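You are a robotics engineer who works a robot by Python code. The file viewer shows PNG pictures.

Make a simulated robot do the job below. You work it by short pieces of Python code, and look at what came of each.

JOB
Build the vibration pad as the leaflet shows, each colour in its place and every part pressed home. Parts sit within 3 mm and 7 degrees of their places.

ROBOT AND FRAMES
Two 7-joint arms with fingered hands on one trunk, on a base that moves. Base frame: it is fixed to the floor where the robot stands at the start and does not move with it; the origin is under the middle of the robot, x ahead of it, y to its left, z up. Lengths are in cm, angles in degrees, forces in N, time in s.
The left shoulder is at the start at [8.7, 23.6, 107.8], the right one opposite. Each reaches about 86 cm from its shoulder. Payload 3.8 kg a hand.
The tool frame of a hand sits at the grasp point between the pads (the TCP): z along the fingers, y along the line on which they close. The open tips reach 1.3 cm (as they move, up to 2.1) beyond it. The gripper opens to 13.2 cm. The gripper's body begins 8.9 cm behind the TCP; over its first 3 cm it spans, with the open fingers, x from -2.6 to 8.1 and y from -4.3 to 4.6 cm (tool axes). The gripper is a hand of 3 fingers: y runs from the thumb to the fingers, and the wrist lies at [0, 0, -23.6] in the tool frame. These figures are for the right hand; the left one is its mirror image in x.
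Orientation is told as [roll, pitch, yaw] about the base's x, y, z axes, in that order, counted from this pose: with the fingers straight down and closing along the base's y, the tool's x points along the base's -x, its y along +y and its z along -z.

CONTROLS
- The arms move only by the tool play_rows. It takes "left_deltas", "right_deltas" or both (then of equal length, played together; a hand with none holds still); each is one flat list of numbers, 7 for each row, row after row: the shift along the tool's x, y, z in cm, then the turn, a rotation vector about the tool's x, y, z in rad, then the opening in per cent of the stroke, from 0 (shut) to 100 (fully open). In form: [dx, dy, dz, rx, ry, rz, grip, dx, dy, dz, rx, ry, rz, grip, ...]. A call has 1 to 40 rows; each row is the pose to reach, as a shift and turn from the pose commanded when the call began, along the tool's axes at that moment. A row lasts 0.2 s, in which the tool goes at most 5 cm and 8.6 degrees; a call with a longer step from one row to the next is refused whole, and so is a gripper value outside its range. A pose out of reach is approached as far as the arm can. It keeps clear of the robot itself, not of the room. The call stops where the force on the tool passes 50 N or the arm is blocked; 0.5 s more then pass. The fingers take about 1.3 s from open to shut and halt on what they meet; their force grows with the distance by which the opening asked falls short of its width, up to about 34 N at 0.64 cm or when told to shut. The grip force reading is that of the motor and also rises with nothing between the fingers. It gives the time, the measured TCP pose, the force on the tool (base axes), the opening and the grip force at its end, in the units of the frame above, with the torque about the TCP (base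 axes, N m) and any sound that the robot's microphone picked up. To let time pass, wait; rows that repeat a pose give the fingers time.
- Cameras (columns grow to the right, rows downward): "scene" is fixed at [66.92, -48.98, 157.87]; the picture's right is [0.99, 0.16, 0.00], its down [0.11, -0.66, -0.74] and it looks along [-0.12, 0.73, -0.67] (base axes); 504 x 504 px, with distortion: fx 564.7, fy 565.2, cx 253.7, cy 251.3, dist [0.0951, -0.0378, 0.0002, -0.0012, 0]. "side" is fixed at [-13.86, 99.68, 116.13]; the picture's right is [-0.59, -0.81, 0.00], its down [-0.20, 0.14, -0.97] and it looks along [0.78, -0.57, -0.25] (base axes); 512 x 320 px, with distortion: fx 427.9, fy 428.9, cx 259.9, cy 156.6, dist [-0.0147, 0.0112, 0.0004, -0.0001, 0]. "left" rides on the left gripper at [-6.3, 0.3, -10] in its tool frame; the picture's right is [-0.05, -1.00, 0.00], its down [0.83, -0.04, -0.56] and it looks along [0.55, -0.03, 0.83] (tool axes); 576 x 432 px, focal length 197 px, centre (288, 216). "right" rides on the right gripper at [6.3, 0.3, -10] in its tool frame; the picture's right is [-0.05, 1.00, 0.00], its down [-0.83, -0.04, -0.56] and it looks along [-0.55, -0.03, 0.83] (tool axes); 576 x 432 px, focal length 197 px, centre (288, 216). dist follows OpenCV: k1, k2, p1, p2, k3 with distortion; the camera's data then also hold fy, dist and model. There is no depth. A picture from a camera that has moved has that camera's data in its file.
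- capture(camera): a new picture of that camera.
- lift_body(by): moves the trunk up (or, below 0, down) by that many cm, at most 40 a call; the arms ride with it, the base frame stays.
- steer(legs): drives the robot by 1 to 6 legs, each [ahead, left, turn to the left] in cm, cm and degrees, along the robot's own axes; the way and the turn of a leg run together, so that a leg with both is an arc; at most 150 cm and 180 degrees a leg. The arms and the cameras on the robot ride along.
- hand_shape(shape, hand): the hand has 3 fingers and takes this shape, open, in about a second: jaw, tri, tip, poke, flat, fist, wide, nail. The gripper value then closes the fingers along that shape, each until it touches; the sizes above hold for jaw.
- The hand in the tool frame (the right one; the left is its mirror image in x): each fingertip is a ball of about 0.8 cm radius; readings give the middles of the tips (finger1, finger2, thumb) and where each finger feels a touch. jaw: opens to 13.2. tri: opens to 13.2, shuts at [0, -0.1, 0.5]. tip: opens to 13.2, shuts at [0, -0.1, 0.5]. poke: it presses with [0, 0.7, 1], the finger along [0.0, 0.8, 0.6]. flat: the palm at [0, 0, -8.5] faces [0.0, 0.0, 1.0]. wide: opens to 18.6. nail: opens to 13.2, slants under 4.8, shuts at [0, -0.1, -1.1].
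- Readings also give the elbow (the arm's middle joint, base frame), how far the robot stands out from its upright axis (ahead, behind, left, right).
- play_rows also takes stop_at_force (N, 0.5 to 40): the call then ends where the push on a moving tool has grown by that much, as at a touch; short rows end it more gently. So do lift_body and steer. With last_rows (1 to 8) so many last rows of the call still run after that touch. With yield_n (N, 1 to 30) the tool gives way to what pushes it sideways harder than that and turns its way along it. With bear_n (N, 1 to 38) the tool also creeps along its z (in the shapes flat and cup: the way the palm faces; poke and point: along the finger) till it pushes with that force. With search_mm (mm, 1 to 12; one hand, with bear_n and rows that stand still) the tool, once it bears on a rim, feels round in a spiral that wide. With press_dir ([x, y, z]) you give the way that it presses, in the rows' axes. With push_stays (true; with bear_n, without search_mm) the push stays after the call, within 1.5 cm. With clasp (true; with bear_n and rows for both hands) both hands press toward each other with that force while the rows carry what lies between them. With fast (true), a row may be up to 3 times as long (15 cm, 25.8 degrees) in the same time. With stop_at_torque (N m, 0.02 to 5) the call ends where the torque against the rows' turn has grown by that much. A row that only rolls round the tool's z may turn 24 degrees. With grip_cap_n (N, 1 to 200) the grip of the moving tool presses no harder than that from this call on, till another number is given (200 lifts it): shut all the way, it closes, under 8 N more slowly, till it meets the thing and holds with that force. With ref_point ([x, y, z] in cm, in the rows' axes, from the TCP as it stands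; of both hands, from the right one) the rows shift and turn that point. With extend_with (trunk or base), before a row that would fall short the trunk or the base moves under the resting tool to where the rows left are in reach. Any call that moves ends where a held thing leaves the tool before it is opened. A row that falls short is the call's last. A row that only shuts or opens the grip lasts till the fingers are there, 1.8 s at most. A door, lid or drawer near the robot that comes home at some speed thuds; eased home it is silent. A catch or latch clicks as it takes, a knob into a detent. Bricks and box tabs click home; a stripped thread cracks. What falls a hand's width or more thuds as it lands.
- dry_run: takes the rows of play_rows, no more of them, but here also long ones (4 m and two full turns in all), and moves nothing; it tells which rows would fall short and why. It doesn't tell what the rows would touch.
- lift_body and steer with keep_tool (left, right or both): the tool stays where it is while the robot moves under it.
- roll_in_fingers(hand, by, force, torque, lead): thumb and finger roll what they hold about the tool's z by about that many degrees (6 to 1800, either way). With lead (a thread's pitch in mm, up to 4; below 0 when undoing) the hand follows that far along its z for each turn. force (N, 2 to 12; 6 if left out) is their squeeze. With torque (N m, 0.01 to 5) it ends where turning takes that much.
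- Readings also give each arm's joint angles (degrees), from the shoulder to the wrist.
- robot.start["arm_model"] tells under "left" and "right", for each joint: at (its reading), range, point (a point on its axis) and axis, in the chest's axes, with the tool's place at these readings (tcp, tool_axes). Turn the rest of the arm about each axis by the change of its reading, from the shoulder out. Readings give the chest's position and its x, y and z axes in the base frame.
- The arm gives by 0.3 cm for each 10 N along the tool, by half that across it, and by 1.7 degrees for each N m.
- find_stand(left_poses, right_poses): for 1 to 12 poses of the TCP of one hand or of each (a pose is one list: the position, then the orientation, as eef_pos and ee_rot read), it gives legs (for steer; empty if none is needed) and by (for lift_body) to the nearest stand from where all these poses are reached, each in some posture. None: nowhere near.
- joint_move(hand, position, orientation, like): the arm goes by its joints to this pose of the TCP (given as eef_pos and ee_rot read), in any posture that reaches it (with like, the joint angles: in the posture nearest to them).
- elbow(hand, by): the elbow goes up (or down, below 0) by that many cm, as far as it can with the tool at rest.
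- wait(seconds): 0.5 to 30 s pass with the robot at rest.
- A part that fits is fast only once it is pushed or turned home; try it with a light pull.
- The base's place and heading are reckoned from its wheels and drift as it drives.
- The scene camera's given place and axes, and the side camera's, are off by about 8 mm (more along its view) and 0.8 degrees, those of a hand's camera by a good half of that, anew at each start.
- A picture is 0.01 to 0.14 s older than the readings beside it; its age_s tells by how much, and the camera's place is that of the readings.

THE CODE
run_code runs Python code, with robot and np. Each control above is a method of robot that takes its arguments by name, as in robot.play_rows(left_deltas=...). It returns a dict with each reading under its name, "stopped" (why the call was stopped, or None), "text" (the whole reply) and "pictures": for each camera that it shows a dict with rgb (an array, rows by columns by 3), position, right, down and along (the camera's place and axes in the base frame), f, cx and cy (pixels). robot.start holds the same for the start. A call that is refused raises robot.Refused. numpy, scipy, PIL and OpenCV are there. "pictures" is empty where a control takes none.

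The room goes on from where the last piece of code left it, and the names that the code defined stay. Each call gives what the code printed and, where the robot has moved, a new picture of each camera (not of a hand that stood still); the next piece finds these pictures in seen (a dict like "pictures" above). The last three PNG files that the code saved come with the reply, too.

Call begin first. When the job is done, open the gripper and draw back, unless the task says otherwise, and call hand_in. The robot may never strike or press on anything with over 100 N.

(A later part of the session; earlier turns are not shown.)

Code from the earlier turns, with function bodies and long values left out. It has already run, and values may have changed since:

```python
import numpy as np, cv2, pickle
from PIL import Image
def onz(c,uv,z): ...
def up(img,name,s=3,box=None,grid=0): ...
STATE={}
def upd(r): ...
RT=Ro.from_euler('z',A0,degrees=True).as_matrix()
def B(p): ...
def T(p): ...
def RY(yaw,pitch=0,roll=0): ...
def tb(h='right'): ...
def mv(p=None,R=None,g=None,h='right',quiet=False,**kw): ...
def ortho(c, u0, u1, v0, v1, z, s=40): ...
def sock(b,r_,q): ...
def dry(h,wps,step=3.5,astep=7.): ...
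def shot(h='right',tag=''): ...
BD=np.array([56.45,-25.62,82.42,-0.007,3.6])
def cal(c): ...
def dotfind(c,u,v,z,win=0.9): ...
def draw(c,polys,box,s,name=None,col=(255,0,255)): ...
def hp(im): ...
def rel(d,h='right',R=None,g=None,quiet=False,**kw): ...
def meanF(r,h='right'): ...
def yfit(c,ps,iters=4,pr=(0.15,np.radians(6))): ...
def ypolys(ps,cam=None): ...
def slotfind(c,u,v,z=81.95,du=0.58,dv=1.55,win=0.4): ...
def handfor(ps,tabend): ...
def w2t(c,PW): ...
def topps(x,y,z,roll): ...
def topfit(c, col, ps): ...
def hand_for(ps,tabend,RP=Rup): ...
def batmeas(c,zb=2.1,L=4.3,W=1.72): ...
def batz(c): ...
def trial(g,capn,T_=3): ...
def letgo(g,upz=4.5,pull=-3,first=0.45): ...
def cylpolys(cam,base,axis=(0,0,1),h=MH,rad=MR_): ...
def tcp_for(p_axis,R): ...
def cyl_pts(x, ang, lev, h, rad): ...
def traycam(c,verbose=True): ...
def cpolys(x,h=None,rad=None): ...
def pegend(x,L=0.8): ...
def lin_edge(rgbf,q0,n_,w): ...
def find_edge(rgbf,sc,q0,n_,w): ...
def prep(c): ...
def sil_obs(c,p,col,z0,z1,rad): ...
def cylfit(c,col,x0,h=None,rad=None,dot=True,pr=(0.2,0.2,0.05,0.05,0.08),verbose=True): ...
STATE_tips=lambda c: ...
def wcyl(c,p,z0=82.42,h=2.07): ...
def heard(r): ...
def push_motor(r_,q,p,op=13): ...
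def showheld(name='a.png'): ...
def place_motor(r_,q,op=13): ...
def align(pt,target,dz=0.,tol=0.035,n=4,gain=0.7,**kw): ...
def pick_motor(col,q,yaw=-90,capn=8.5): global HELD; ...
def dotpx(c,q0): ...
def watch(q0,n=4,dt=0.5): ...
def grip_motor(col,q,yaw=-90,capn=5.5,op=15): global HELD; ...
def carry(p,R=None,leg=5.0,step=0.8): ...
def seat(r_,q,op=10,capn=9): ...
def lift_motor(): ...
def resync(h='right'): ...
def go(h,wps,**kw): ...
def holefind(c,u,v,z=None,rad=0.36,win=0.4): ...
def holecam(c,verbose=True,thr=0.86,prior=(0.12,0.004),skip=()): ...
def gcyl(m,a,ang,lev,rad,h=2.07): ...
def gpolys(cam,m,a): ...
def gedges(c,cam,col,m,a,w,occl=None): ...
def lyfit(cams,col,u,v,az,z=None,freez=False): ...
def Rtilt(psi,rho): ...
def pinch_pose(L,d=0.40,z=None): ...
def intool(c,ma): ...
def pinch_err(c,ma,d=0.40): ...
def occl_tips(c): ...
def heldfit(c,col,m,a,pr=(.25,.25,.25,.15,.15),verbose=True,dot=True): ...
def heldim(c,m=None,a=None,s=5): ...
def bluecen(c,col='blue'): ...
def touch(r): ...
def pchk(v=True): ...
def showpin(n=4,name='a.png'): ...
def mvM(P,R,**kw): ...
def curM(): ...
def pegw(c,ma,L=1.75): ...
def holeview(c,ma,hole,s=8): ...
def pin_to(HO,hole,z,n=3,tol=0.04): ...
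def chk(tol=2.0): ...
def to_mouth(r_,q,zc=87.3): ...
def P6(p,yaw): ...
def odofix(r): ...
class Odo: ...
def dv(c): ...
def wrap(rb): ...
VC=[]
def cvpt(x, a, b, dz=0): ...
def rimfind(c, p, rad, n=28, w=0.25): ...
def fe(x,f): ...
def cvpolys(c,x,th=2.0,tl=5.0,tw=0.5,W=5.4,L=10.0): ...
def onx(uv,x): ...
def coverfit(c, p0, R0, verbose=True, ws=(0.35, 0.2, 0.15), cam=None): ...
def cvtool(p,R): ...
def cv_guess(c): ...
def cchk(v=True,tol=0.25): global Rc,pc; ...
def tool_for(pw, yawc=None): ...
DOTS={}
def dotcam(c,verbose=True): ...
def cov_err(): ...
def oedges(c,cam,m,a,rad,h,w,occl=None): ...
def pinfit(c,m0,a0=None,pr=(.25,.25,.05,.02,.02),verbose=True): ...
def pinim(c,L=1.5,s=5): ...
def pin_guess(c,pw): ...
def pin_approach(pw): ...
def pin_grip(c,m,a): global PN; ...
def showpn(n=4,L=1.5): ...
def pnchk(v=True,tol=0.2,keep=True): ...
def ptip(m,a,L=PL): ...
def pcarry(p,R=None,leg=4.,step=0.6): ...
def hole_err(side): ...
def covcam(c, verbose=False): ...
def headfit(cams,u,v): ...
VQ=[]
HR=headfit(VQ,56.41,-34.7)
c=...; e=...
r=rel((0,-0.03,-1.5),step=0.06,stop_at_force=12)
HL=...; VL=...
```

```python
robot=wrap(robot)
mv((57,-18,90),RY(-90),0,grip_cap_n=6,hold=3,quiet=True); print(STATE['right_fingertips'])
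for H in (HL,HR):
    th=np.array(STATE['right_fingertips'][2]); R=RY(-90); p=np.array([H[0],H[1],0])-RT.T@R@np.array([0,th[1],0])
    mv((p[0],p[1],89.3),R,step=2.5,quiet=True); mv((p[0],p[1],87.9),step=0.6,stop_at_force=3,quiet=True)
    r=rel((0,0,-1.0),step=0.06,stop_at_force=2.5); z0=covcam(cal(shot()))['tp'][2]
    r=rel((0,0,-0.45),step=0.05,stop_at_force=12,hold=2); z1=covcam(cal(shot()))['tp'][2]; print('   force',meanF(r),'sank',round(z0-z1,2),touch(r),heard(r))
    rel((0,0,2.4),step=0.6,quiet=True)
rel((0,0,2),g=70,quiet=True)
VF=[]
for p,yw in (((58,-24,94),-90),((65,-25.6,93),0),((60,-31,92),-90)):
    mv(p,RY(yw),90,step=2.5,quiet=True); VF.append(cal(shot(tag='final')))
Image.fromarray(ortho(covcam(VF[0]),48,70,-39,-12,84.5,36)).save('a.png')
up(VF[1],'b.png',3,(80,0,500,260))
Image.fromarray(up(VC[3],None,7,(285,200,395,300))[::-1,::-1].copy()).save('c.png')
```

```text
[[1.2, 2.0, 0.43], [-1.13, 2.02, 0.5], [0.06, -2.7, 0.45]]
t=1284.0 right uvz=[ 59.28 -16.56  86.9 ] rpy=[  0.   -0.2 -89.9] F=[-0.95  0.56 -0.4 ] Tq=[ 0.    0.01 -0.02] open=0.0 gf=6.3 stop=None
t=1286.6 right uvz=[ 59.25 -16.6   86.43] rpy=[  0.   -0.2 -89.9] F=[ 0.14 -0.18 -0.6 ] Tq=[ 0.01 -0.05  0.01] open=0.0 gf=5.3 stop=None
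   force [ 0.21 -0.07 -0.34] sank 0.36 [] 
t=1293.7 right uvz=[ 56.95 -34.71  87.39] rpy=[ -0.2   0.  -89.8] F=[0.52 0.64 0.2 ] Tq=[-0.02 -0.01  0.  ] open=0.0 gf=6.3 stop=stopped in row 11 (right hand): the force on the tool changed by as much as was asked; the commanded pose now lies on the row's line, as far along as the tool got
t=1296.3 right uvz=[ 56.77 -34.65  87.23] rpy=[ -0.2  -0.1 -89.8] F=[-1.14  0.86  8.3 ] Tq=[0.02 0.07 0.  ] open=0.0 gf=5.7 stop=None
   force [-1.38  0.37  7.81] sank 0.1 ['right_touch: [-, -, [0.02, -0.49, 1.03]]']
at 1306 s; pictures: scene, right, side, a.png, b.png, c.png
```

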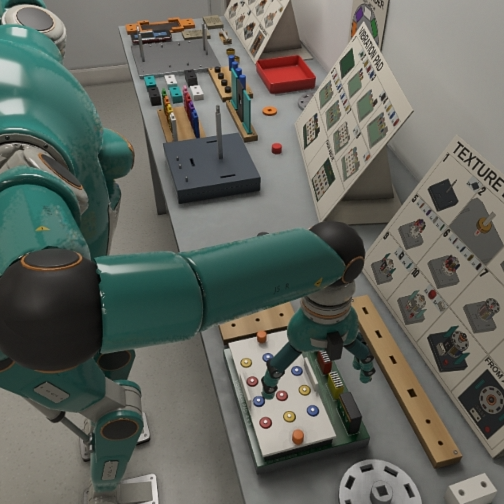

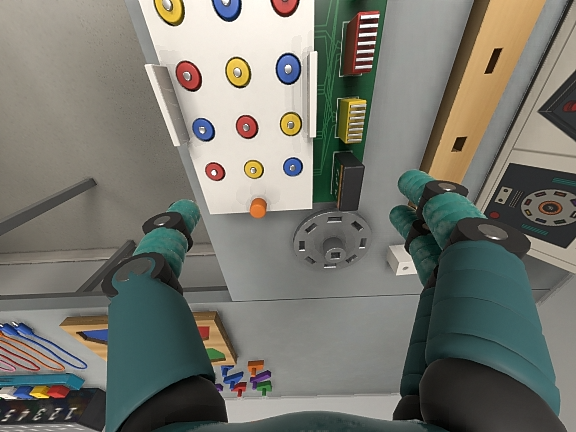

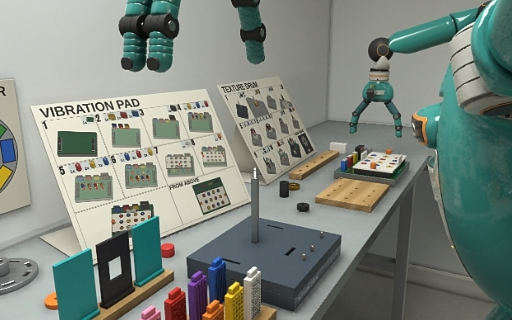

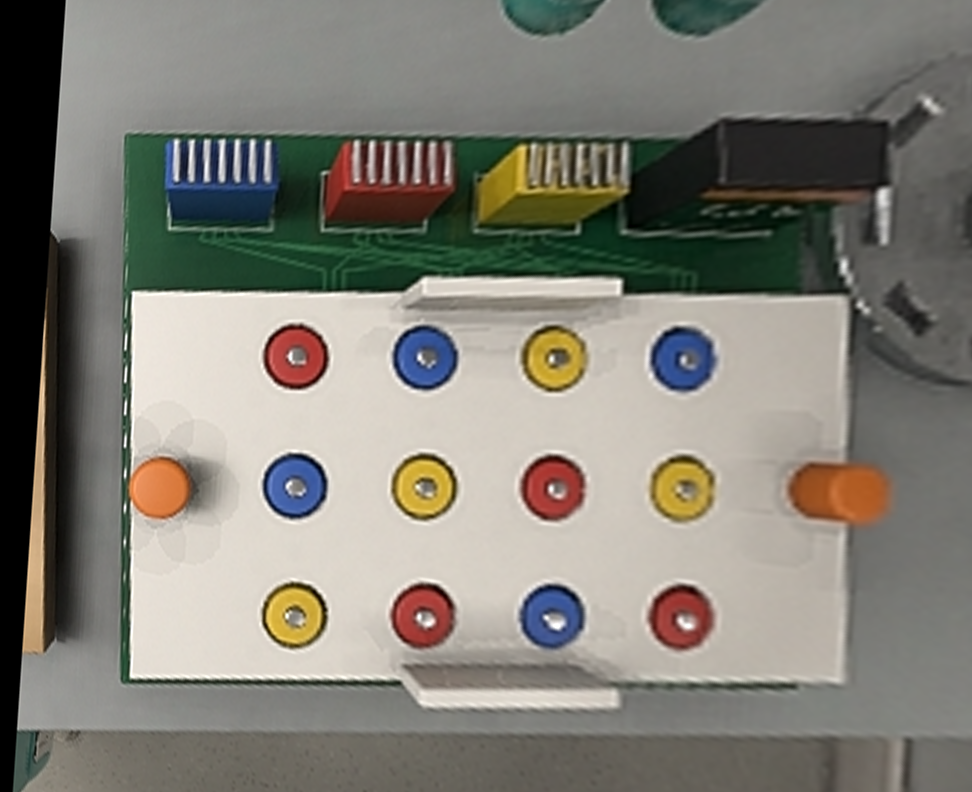

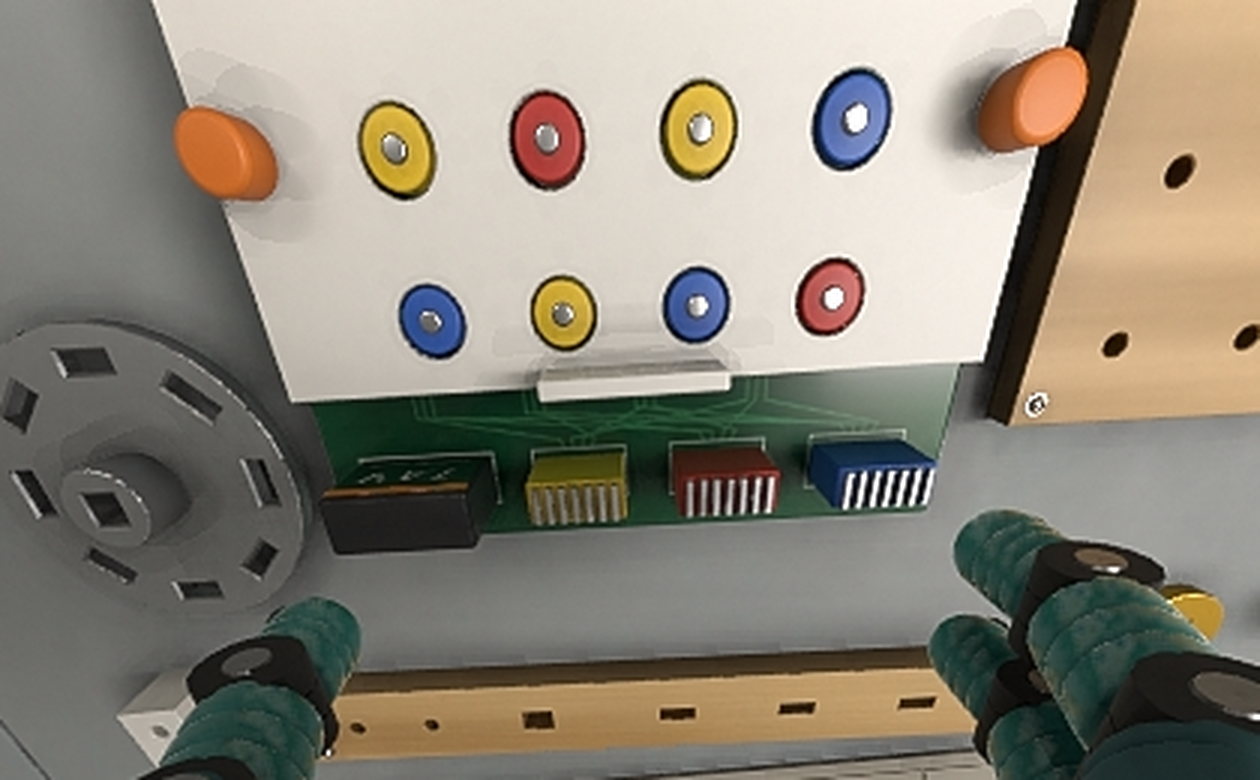

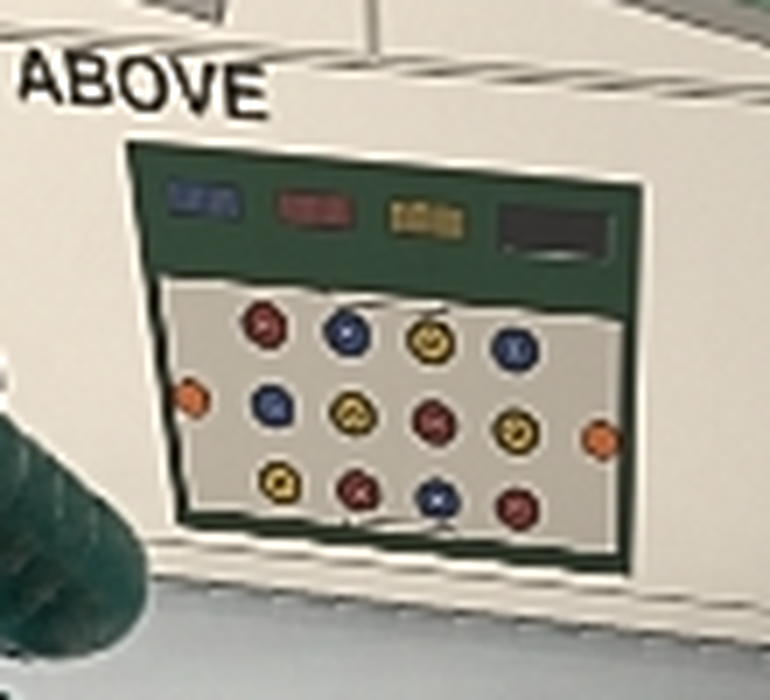

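```python
robot=wrap(robot)
mv((57,-18,91),RY(-90),0,grip_cap_n=6,hold=3,quiet=True); rel((0,0,0),hold=8,quiet=True); print(STATE['right_fingertips'],STATE['right_opening'])
assert STATE['right_opening']<0.2
R=RY(-90); p=np.array([HL[0],HL[1],0])-RT.T@R@np.array([0,-0.55,0])
mv((p[0],p[1],89.3),R,step=1.5,quiet=True); mv((p[0],p[1],87.9),step=0.6,stop_at_force=3,quiet=True)
r=rel((0,0,-0.9),step=0.06,stop_at_force=2.5); z0=covcam(cal(shot()))['tp'][2]
r=rel((0,0,-0.5),step=0.05,stop_at_force=12,hold=2); z1=covcam(cal(shot()))['tp'][2]; print('   force',meanF(r),'sank',round(z0-z1,2),touch(r),heard(r))
rel((0,0,3),step=0.6,quiet=True)
rel((0,0,0),g=80,hold=2,quiet=True)
VL=[]
for p,yw in (((56.5,-14,90),-90),((56.5,-21,90),-90),((59,-18,90),-30)):
    mv(p,RY(yw),80,step=2,quiet=True); VL.append(covcam(cal(shot(tag='pinL'))))
HL2=headfit(VL,56.53,-16.5)
VQ=[]
for p,yw in (((56.4,-30,90),-90),((56.4,-36,90),-90),((57,-33,90),-30)):
    mv(p,RY(yw),70,step=2,quiet=True); VQ.append(covcam(cal(shot(tag='pinR'))))
HR2=headfit(VQ,56.41,-34.7)
c=VQ[0]; print('motor tops off their sockets',{k:np.round(T(onz(c,[d[0]],84.66)[0])[:2]-sock(BD,*k)[:2],2).tolist() for k in DOTS for d in [dotfind(c,*DOTS[k],win=.6)] if d and d[1]>.3})
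```

```text
[[1.14, 0.79, 0.63], [-1.16, 0.82, 0.59], [-0.01, -1.47, 0.54]] 0.25
Traceback (most recent call last):
  File "code170", line 3, in <module>
    assert STATE['right_opening']<0.2
           ^^^^^^^^^^^^^^^^^^^^^^^^^^
AssertionError
at 1310 s; pictures: scene, right, side
```

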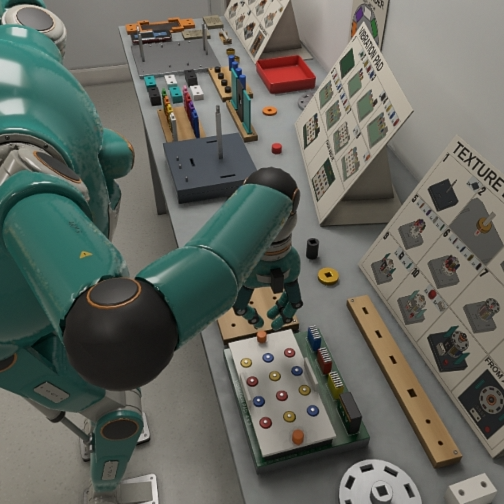

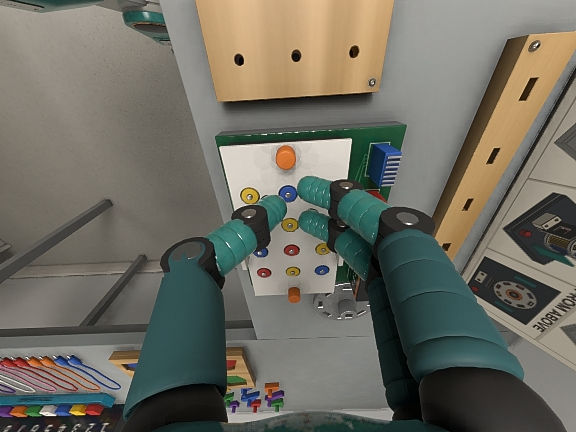

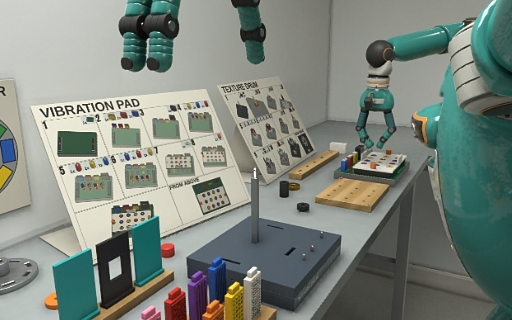

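```python
robot=wrap(robot)
upd(robot.wait(seconds=2)); th=np.array(STATE['right_fingertips'][2]); print(STATE['right_fingertips'],STATE['right_opening'])
assert STATE['right_opening']<0.1
R=RY(-90); p=np.array([HL[0],HL[1],0])-RT.T@R@np.array([0,th[1]+0.1,0])
mv((p[0],p[1],89.3),R,step=1.5,quiet=True); mv((p[0],p[1],87.9),step=0.6,stop_at_force=3,quiet=True)
r=rel((0,0,-0.9),step=0.06,stop_at_force=2.5); z0=covcam(cal(shot()))['tp'][2]
r=rel((0,0,-0.5),step=0.05,stop_at_force=12,hold=2); z1=covcam(cal(shot()))['tp'][2]; print('   force',meanF(r),'sank',round(z0-z1,2),touch(r),heard(r))
rel((0,0,3),step=0.6,quiet=True)
rel((0,0,0),g=80,hold=2,quiet=True)
VL=[]
for p,yw in (((56.5,-14,90),-90),((56.5,-21,90),-90),((59,-18,90),-30)):
    mv(p,RY(yw),80,step=2,quiet=True); VL.append(covcam(cal(shot(tag='pinL'))))
HL2=headfit(VL,56.53,-16.5)
VQ=[]
for p,yw in (((56.4,-30,90),-90),((56.4,-36,90),-90),((57,-33,90),-30)):
    mv(p,RY(yw),70,step=2,quiet=True); VQ.append(covcam(cal(shot(tag='pinR'))))
HR2=headfit(VQ,56.41,-34.7)
c=VQ[0]; print('motor tops off their sockets',{k:np.round(T(onz(c,[d[0]],84.66)[0])[:2]-sock(BD,*k)[:2],2).tolist() for k in DOTS for d in [dotfind(c,*DOTS[k],win=.6)] if d and d[1]>.3})
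```

```text
[[1.07, 0.3, 0.44], [-1.27, 0.19, 0.33], [0.02, -0.63, 0.33]] 0.01
t=1317.4 right uvz=[ 57.06 -16.48  87.23] rpy=[  0.3   0.1 -89.9] F=[ 0.05 -0.13  0.  ] Tq=[-0.03 -0.01  0.01] open=0.01 gf=6.2 stop=stopped in row 14 (right hand): the force on the tool changed by as much as was asked; the commanded pose now lies on the row's line, as far along as the tool got
t=1320.0 right uvz=[ 57.17 -16.5   87.14] rpy=[  0.2   0.1 -89.9] F=[-1.51 -0.4   7.6 ] Tq=[-0.01  0.06 -0.04] open=0.01 gf=5.9 stop=None
   force [-1.24 -0.14  8.37] sank 0.18 ['right_touch: [-, -, [-0.08, -0.5, 1.04]]'] 
head u,v,bottom,top,radius [ 56.56 -16.46  84.53  85.78   0.79] rms 0.49
head u,v,bottom,top,radius [ 56.38 -34.7   84.51  85.76   0.79] rms 0.23
motor tops off their sockets {(0, 1): [0.03, 0.02], (0, 2): [0.0, 0.02], (0, 3): [-0.02, 0.02], (1, 1): [0.0, 0.05], (1, 2): [0.0, 0.05], (1, 3): [-0.02, 0.02], (2, 1): [0.0, 0.05], (2, 2): [-0.02, 0.07], (2, 3): [-0.02, 0.05]}
at 1333 s; pictures: scene, right, side, a.png
```

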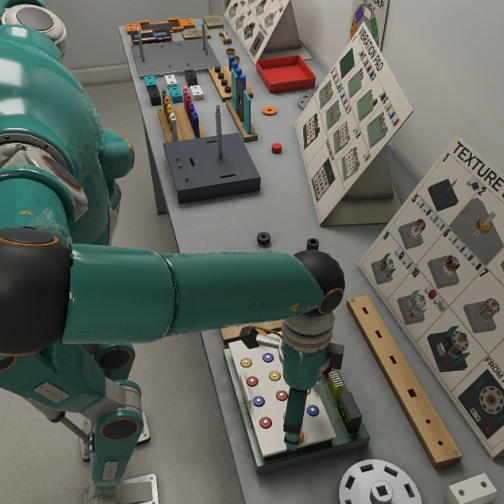

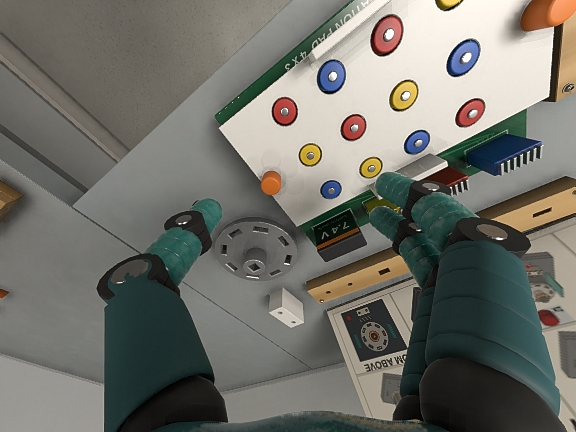

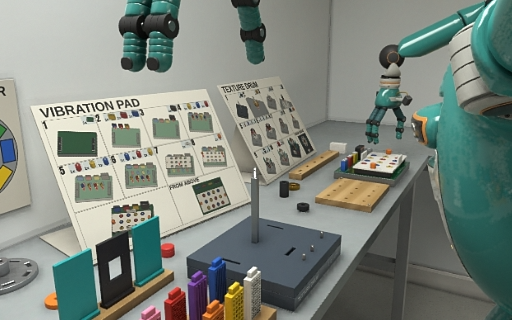

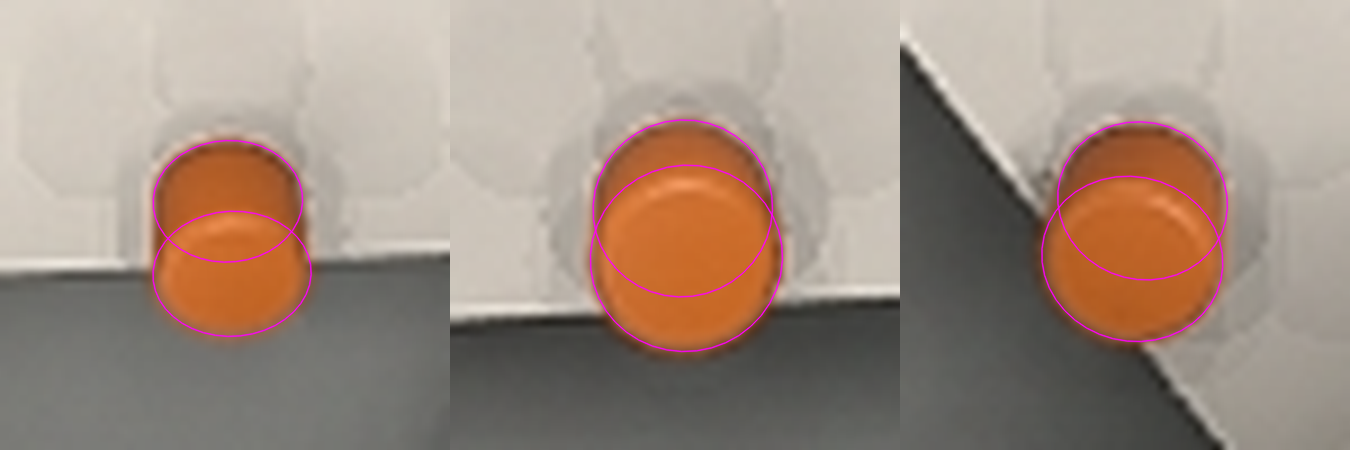

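```python
robot=wrap(robot)
rel((0,0,8),g=100,step=2.5,quiet=True)
dry('right',[(B((44,-42,104)),RY(-45),100)],step=4)
mv((44,-42,104),RY(-45),100,step=3)
upd(robot.wait(seconds=2))
s1=robot.capture(camera='scene')['pictures']['scene']['rgb']; s0=robot.start['pictures']['scene']['rgb']
Image.fromarray(np.hstack([s0,s1])).resize((1800,900),Image.LANCZOS).save('a.png')
d1=robot.capture(camera='side')['pictures']['side']['rgb']; d0=robot.start['pictures']['side']['rgb']
Image.fromarray(np.hstack([d0,d1])).resize((1792,560),Image.LANCZOS).save('b.png'); tb(); tb('left')
```

```text
every row is in reach
right fingertips at the last pose, as now bent (base frame): [[59.1, -12.4, 103.5], [61.3, -13.3, 103.5], [55.1, -26.9, 103.6]]
t=1335.4 right uvz=[ 43.77 -41.88 104.07] rpy=[  0.3  -0.1 -45.1] F=[0.67 0.02 0.3 ] Tq=[ 0.01 -0.04 -0.03] open=13.17 gf=0.1 stop=None
t=1337.4 right uvz=[ 43.92 -41.8  104.06] rpy=[  0.2  -0.1 -45. ] F=[ 0.15 -0.62 -0.6 ] Tq=[0.   0.01 0.03] open=13.17 gf=0.1 stop=None
t=1337.4 left uvz=[ 49.95  67.64 115.98] rpy=[-0.1  0.   0.3] F=[-0.05  0.13  0.4 ] Tq=[ 0.01  0.02 -0.04] open=13.19 gf=0.0 stop=None
at 1337 s; pictures: scene, right, side, a.png, b.png
```

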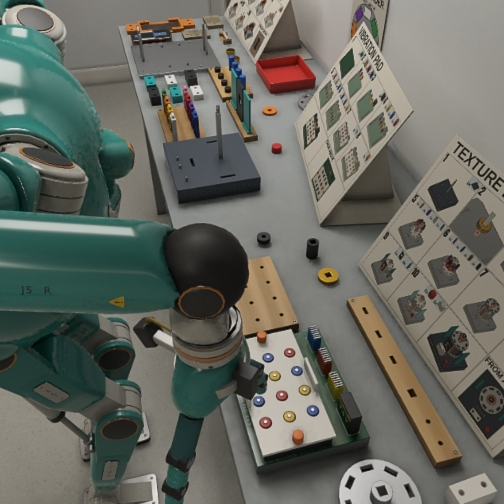

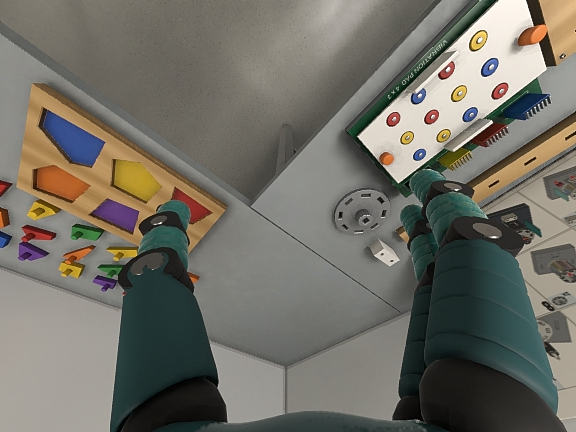

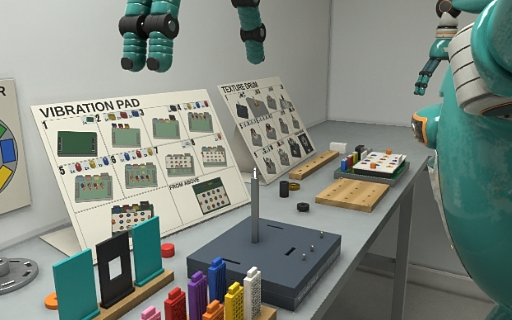

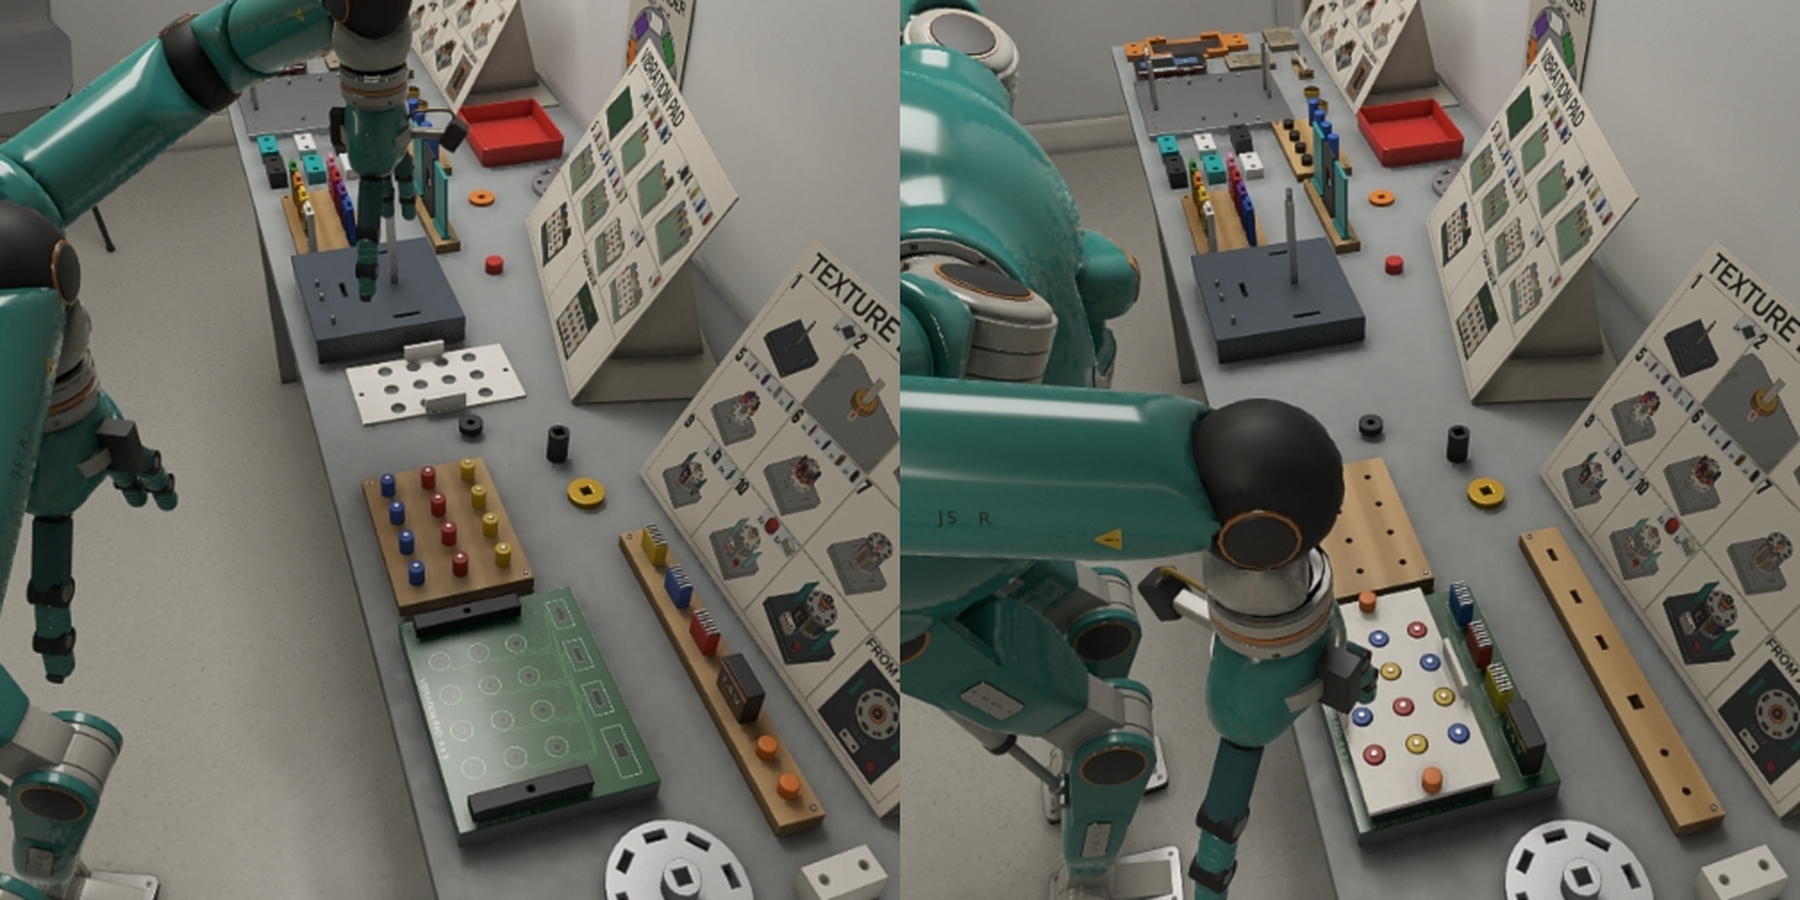

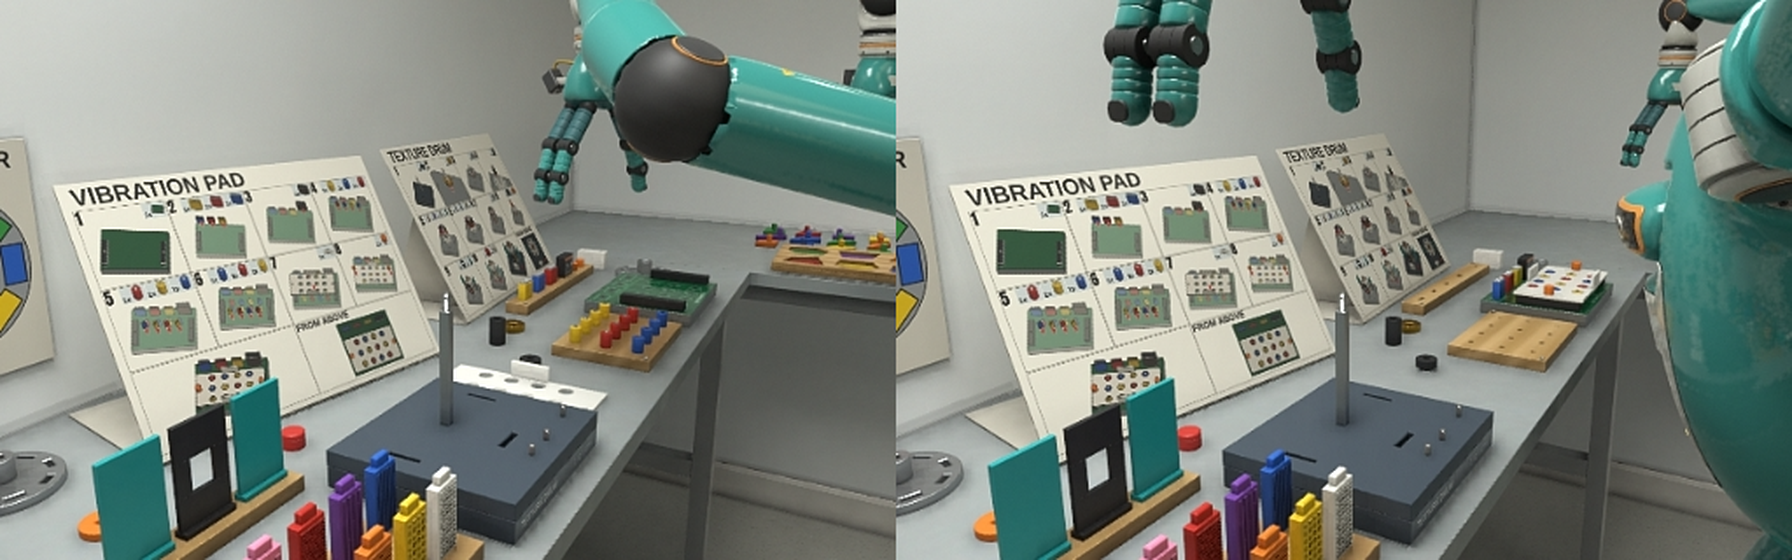

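Request:
hand_in()

```text
Handed in.
```

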